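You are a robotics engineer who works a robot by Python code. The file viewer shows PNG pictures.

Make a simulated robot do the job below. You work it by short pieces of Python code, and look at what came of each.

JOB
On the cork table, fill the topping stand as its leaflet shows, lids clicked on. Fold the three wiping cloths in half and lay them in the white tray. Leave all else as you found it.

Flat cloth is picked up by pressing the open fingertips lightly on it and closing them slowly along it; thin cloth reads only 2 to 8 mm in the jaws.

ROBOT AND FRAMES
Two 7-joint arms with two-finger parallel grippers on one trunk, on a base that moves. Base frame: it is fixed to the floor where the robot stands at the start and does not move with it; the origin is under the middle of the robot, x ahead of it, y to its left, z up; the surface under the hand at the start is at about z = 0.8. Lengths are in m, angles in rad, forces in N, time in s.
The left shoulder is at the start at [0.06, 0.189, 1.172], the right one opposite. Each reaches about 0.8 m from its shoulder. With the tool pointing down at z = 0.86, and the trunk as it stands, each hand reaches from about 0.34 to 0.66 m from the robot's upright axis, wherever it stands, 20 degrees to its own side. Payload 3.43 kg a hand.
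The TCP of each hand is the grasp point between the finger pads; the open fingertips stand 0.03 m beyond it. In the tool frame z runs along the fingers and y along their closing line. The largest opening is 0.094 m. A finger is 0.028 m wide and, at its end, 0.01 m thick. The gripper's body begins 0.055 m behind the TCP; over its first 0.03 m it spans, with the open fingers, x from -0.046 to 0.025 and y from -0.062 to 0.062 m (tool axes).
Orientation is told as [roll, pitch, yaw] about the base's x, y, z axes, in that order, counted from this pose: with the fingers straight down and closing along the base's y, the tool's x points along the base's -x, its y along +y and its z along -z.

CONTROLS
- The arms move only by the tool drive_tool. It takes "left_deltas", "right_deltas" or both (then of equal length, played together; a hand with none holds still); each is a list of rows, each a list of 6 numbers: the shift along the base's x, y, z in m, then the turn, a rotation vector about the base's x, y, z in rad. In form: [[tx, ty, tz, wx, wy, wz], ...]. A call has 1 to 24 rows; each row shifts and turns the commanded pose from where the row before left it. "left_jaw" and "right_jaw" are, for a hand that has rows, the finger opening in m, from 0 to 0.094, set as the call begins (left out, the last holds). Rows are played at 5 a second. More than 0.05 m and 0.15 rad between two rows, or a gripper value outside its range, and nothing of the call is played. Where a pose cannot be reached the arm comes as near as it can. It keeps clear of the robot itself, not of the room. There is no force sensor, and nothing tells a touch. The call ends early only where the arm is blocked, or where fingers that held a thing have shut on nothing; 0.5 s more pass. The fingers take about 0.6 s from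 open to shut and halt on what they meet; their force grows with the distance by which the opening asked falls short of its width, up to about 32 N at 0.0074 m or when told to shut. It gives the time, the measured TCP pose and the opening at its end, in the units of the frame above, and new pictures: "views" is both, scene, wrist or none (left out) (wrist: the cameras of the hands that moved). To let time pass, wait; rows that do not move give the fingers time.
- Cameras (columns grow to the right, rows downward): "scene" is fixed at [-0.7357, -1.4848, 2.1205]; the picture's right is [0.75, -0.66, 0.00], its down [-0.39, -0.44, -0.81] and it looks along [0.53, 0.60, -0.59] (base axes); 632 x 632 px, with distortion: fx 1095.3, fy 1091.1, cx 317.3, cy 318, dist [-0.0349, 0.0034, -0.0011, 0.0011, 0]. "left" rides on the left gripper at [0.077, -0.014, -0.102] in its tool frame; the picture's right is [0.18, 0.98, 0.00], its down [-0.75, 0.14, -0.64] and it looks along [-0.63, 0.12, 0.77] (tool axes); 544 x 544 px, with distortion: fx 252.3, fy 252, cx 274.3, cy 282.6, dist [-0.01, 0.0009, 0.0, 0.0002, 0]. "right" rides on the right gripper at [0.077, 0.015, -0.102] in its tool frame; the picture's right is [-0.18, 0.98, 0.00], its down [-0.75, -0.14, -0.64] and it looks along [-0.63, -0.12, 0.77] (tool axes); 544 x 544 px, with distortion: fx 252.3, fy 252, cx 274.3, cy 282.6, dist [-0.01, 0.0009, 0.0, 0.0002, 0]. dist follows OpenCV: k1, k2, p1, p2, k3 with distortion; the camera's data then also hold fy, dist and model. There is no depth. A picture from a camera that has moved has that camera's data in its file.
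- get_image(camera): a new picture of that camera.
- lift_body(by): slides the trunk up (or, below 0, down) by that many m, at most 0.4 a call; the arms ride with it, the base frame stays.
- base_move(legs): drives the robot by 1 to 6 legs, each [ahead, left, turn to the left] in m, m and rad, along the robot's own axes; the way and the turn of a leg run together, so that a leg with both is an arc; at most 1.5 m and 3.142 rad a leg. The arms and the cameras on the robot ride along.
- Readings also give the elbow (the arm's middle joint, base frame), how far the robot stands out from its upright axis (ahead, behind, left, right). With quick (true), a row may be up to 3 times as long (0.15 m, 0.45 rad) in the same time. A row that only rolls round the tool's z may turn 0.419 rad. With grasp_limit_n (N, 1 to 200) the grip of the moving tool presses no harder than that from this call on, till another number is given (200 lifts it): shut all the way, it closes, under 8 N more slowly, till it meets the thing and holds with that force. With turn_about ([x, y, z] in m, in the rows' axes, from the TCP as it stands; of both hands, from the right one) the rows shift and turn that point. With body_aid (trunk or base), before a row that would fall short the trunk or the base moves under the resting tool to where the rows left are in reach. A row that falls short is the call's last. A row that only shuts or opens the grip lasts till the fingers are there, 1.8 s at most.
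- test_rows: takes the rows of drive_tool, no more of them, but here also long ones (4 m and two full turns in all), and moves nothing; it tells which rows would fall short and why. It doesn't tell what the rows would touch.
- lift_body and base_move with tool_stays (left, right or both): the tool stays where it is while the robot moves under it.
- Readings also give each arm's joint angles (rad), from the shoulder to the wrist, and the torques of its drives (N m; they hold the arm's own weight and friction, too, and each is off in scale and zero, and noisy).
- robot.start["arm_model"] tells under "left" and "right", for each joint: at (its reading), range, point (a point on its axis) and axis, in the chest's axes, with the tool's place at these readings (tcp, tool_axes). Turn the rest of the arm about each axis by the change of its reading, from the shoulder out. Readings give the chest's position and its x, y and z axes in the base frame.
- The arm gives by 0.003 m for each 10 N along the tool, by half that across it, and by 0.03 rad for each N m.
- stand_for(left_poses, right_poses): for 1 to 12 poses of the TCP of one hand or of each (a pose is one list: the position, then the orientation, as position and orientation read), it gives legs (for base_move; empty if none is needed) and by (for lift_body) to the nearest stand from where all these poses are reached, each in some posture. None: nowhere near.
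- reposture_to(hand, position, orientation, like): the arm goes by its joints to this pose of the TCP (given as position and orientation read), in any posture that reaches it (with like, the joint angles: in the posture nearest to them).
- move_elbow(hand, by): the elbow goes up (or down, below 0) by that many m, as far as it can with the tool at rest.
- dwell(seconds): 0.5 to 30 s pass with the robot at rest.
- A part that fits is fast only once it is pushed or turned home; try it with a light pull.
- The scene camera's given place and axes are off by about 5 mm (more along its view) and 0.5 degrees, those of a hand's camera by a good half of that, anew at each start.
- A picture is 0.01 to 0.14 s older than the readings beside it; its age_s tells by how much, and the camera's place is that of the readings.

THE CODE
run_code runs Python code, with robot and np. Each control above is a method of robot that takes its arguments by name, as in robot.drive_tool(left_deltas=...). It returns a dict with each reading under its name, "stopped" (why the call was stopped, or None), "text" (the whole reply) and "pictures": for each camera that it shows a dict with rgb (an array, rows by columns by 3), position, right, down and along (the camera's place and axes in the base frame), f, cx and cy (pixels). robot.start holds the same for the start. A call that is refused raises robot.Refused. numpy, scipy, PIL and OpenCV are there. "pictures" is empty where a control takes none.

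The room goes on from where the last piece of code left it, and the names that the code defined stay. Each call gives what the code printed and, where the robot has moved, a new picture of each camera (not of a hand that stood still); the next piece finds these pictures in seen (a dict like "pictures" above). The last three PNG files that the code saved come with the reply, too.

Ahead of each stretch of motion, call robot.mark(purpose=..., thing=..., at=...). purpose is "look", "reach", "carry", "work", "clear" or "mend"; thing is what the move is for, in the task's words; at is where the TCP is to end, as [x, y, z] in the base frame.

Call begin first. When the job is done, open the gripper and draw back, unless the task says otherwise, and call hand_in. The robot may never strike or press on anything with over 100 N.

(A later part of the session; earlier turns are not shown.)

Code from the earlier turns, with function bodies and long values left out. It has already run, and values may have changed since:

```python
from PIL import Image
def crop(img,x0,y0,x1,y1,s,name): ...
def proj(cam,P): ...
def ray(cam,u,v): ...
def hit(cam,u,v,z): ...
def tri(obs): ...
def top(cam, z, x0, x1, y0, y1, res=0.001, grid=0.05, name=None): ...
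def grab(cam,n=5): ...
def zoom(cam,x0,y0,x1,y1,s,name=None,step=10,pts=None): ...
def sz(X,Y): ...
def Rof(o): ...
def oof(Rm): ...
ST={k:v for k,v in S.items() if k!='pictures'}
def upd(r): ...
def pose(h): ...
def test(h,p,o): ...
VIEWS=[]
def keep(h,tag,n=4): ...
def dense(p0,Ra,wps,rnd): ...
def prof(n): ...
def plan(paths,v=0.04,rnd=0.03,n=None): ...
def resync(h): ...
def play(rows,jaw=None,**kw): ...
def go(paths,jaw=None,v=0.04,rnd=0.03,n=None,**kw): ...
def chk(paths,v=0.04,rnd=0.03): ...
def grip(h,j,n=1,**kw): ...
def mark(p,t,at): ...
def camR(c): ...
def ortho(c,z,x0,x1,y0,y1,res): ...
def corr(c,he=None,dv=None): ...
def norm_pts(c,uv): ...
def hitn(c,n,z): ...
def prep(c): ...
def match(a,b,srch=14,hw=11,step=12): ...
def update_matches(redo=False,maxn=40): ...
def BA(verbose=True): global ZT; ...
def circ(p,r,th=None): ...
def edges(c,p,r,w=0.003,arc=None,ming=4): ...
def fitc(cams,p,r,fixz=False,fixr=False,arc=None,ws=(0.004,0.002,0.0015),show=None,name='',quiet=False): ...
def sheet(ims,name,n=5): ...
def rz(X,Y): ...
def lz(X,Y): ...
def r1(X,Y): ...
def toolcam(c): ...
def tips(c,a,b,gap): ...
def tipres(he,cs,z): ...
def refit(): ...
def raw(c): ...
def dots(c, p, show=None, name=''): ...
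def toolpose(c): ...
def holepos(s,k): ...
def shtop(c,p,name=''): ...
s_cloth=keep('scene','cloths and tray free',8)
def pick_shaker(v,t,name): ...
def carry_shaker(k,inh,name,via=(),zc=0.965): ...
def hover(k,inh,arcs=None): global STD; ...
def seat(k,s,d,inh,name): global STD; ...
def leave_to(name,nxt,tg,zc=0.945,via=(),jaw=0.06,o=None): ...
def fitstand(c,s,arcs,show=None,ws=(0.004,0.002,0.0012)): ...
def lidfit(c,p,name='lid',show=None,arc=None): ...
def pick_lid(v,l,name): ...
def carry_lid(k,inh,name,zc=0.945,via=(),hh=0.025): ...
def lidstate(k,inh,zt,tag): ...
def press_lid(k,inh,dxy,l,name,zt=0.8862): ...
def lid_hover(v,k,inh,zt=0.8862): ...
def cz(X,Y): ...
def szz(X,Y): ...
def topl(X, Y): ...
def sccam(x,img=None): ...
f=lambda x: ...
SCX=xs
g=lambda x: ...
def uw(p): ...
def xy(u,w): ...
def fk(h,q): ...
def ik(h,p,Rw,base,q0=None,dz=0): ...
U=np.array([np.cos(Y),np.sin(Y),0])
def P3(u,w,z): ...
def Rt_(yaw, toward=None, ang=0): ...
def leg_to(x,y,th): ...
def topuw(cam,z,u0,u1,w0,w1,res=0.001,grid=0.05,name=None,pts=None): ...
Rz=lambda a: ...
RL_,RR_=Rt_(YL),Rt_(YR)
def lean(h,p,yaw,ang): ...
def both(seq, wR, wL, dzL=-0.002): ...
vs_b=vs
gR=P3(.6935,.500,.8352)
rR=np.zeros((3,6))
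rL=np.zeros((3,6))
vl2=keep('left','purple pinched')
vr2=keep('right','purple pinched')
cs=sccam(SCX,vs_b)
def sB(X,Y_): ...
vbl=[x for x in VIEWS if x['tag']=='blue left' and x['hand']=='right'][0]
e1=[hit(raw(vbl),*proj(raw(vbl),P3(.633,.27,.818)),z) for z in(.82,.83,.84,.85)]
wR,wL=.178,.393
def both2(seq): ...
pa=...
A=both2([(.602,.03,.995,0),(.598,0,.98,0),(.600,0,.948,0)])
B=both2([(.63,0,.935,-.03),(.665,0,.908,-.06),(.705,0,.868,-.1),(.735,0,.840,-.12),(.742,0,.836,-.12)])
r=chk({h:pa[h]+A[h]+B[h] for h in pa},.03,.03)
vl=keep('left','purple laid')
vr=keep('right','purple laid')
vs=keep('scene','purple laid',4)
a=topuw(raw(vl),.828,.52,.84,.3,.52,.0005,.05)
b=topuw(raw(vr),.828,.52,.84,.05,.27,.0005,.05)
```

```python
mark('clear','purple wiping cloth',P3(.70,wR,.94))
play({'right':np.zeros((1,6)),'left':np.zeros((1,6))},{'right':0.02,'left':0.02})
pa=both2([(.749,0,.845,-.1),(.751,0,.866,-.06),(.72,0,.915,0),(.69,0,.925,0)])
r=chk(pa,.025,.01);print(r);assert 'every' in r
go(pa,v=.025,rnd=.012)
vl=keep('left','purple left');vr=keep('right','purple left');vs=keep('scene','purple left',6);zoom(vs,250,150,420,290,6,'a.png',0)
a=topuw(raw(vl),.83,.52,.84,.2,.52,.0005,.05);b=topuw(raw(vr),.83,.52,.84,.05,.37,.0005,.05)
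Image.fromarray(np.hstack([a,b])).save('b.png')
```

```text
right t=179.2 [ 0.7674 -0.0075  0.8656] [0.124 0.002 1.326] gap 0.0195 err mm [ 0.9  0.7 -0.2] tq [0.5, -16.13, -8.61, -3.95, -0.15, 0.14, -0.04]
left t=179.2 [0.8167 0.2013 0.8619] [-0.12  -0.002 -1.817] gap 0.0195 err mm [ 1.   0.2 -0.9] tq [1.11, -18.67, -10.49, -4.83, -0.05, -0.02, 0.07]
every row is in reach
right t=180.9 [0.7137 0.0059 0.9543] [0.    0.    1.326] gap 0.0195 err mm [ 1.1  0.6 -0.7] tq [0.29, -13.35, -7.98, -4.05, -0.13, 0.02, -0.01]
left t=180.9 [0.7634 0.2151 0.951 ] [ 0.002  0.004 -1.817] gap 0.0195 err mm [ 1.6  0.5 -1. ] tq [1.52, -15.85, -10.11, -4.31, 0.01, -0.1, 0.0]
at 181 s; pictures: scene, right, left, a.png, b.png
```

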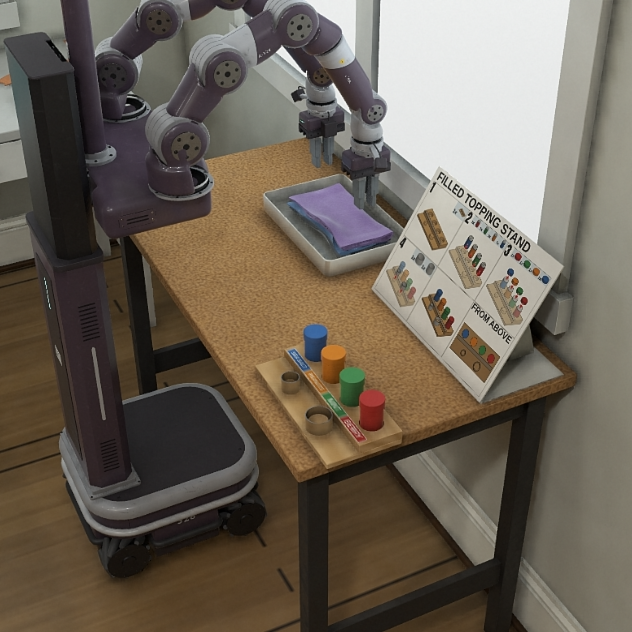

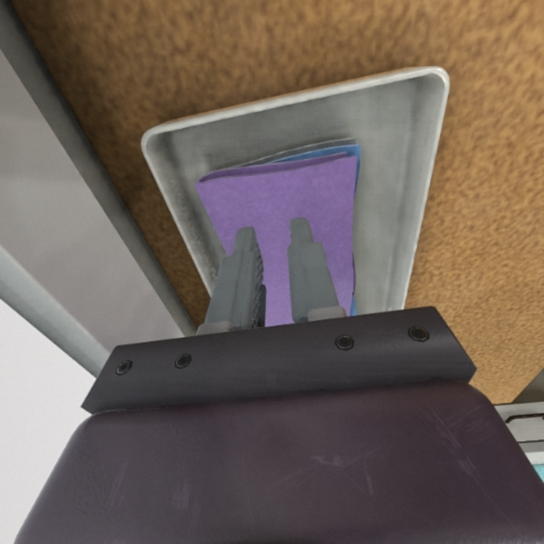

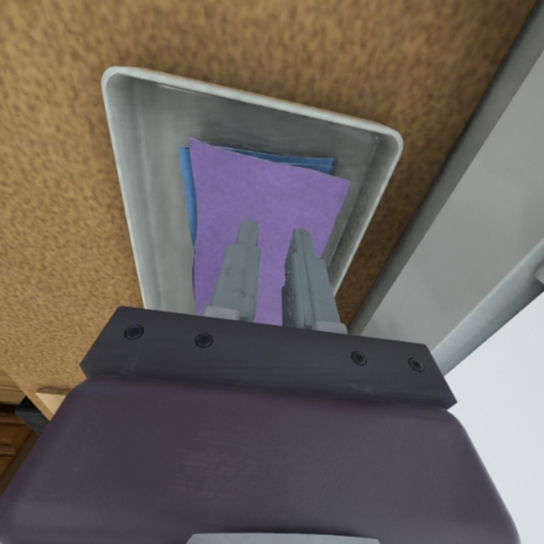

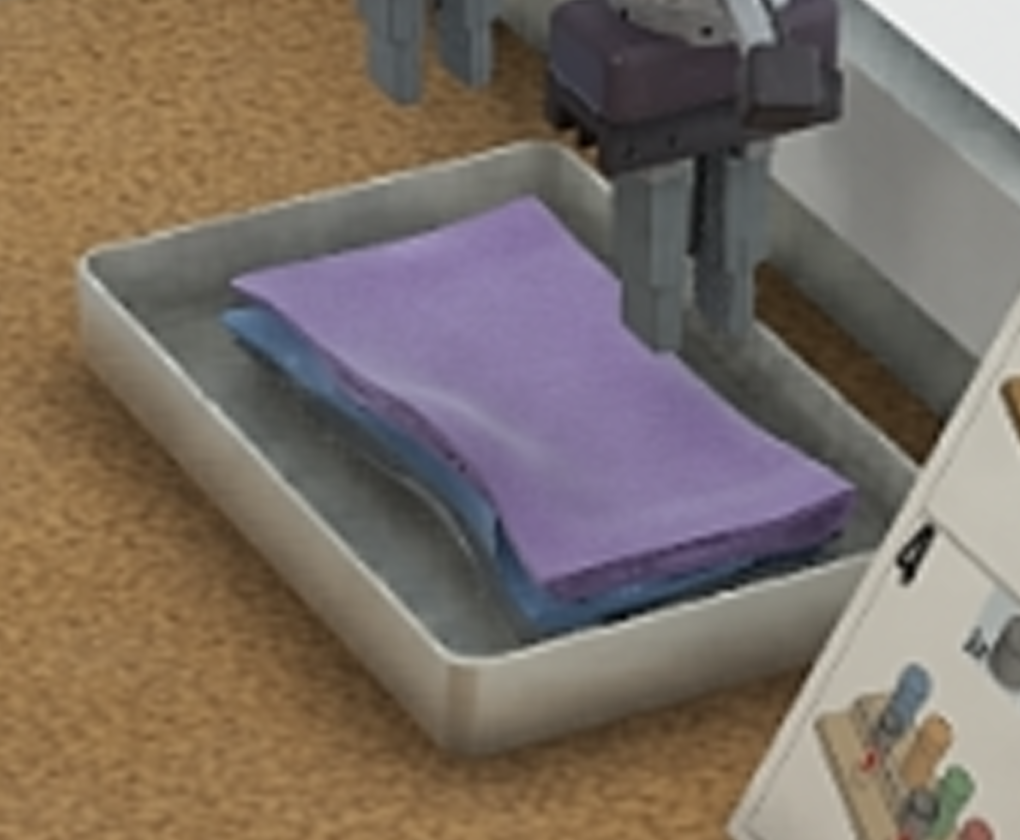

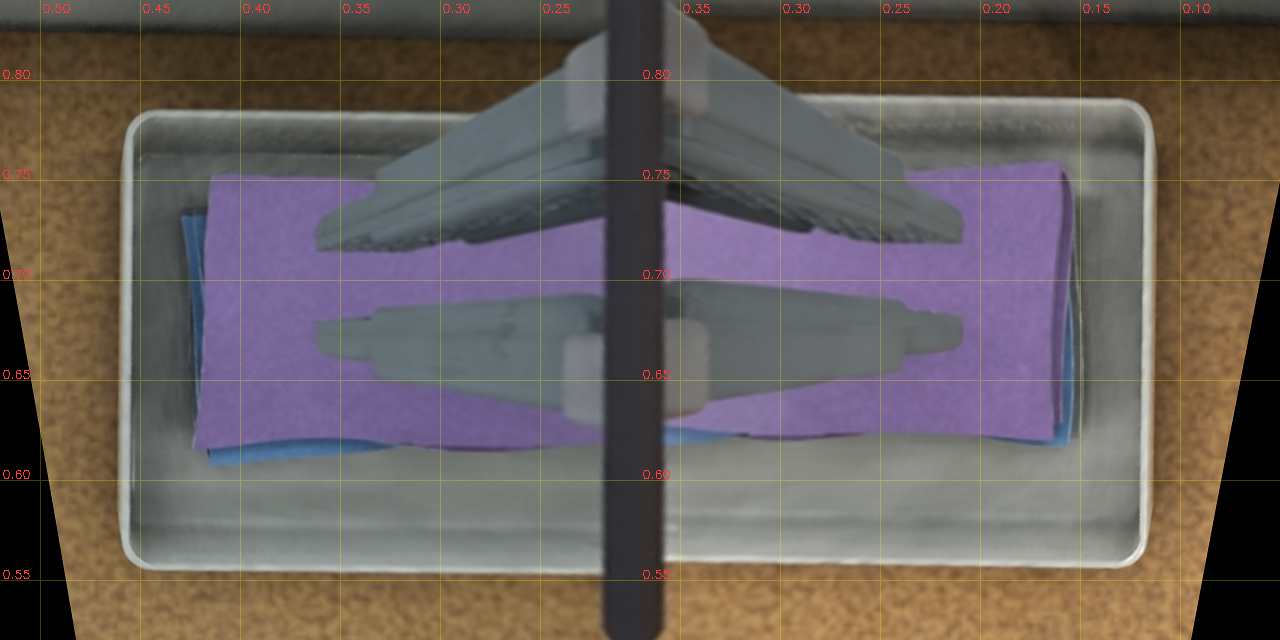

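```python
eR,eL=P3(.56,.19,1.03),P3(.56,.50,1.03)
pa={'right':[(eR,RR_)],'left':[(eL,RL_)]};r=chk(pa,.04);print(r);assert 'every' in r
mark('clear','wiping cloths',eR);go(pa,{'left':0.094,'right':0.094},v=.04)
vs=keep('scene','final',8)
Image.fromarray(np.hstack([zoom(s_cloth,230,140,590,490,2.2,None,0),zoom(vs,230,140,590,490,2.2,None,0)])).save('a.png')
zoom(vs,245,160,425,480,3.5,'b.png',0);
```

```text
every row is in reach
right t=182.6 [0.5909 0.0494 1.0305] [-0.002 -0.002  1.326] gap 0.094 err mm [1.5 0.9 0.5] tq [0.25, -7.9, -6.18, -3.64, -0.11, 0.01, -0.02]
left t=182.6 [0.6655 0.3501 1.0293] [ 0.     0.002 -1.817] gap 0.094 err mm [ 0.9  0.9 -0.7] tq [0.52, -9.38, -7.6, -3.97, -0.14, -0.05, 0.03]
at 183 s; pictures: scene, right, left, a.png, b.png
```

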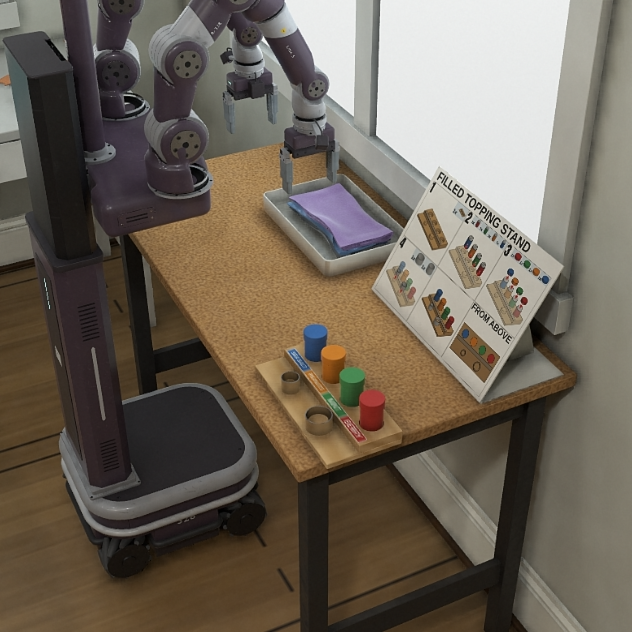

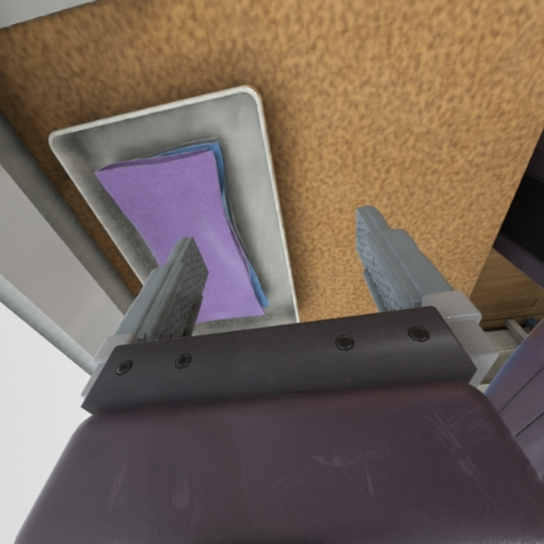

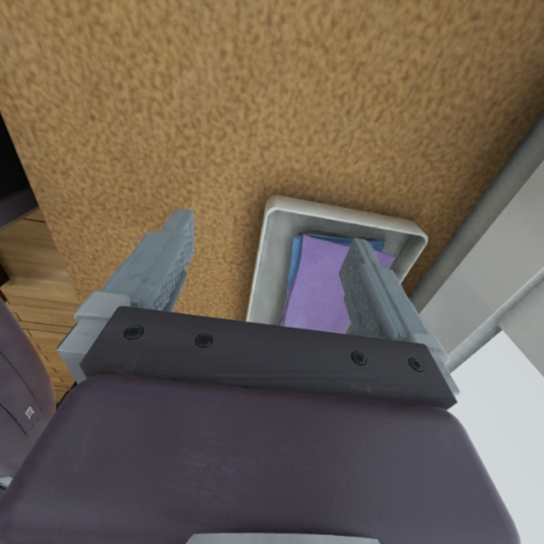

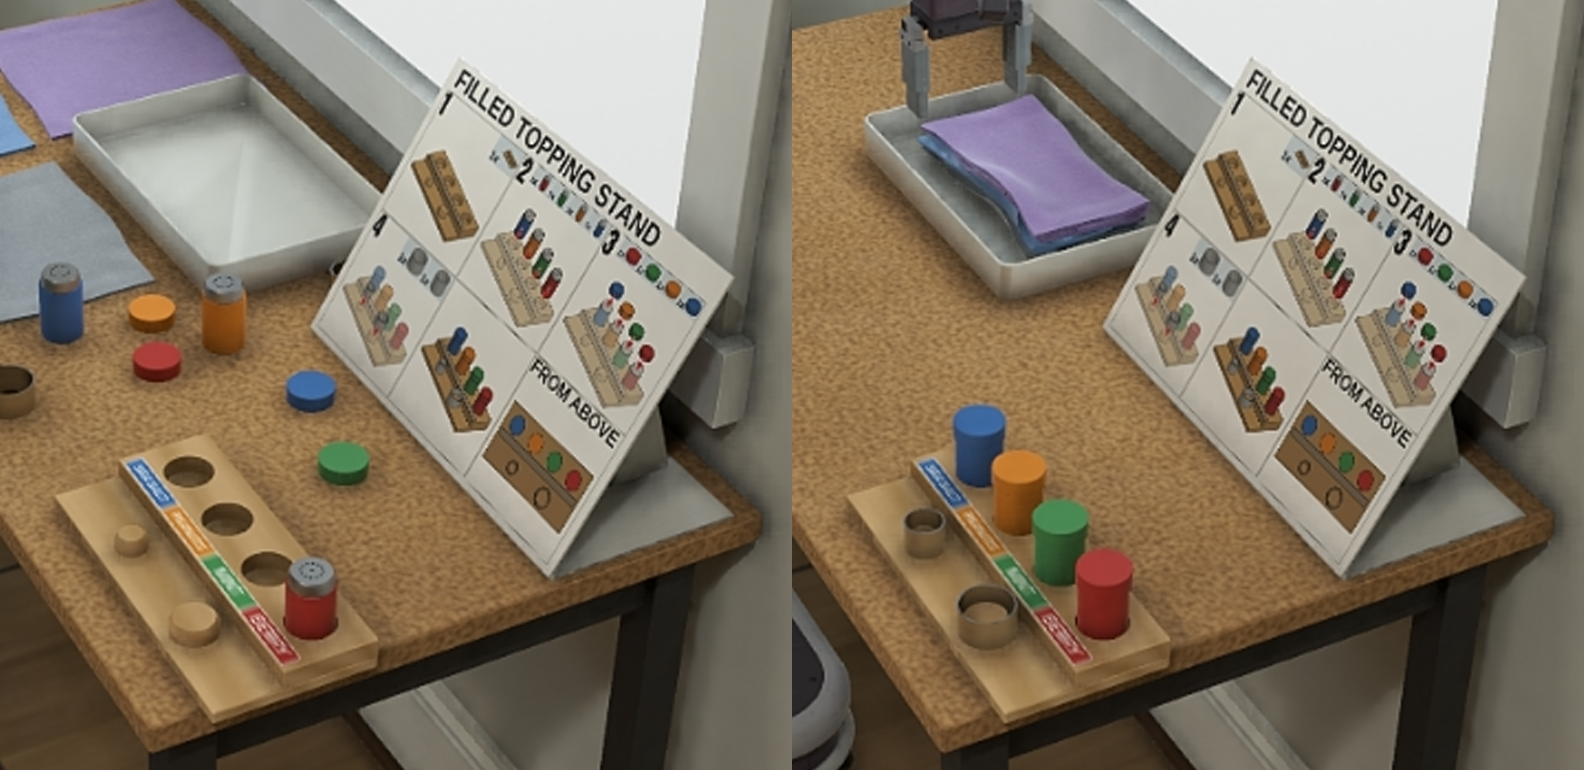

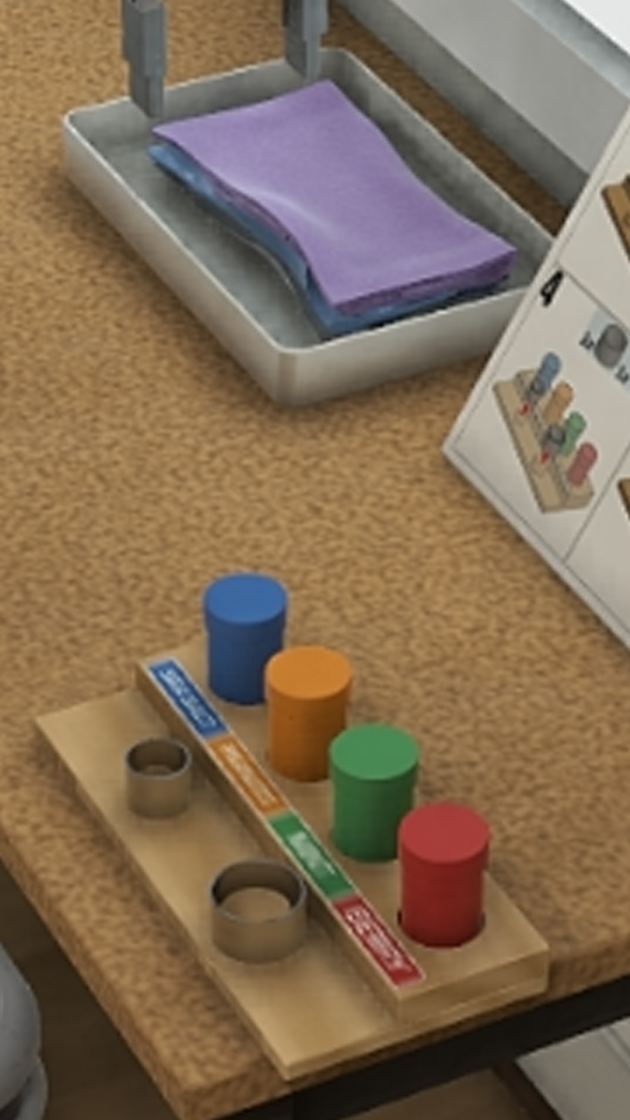

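Request:
hand_in()

```text
Handed in.
```

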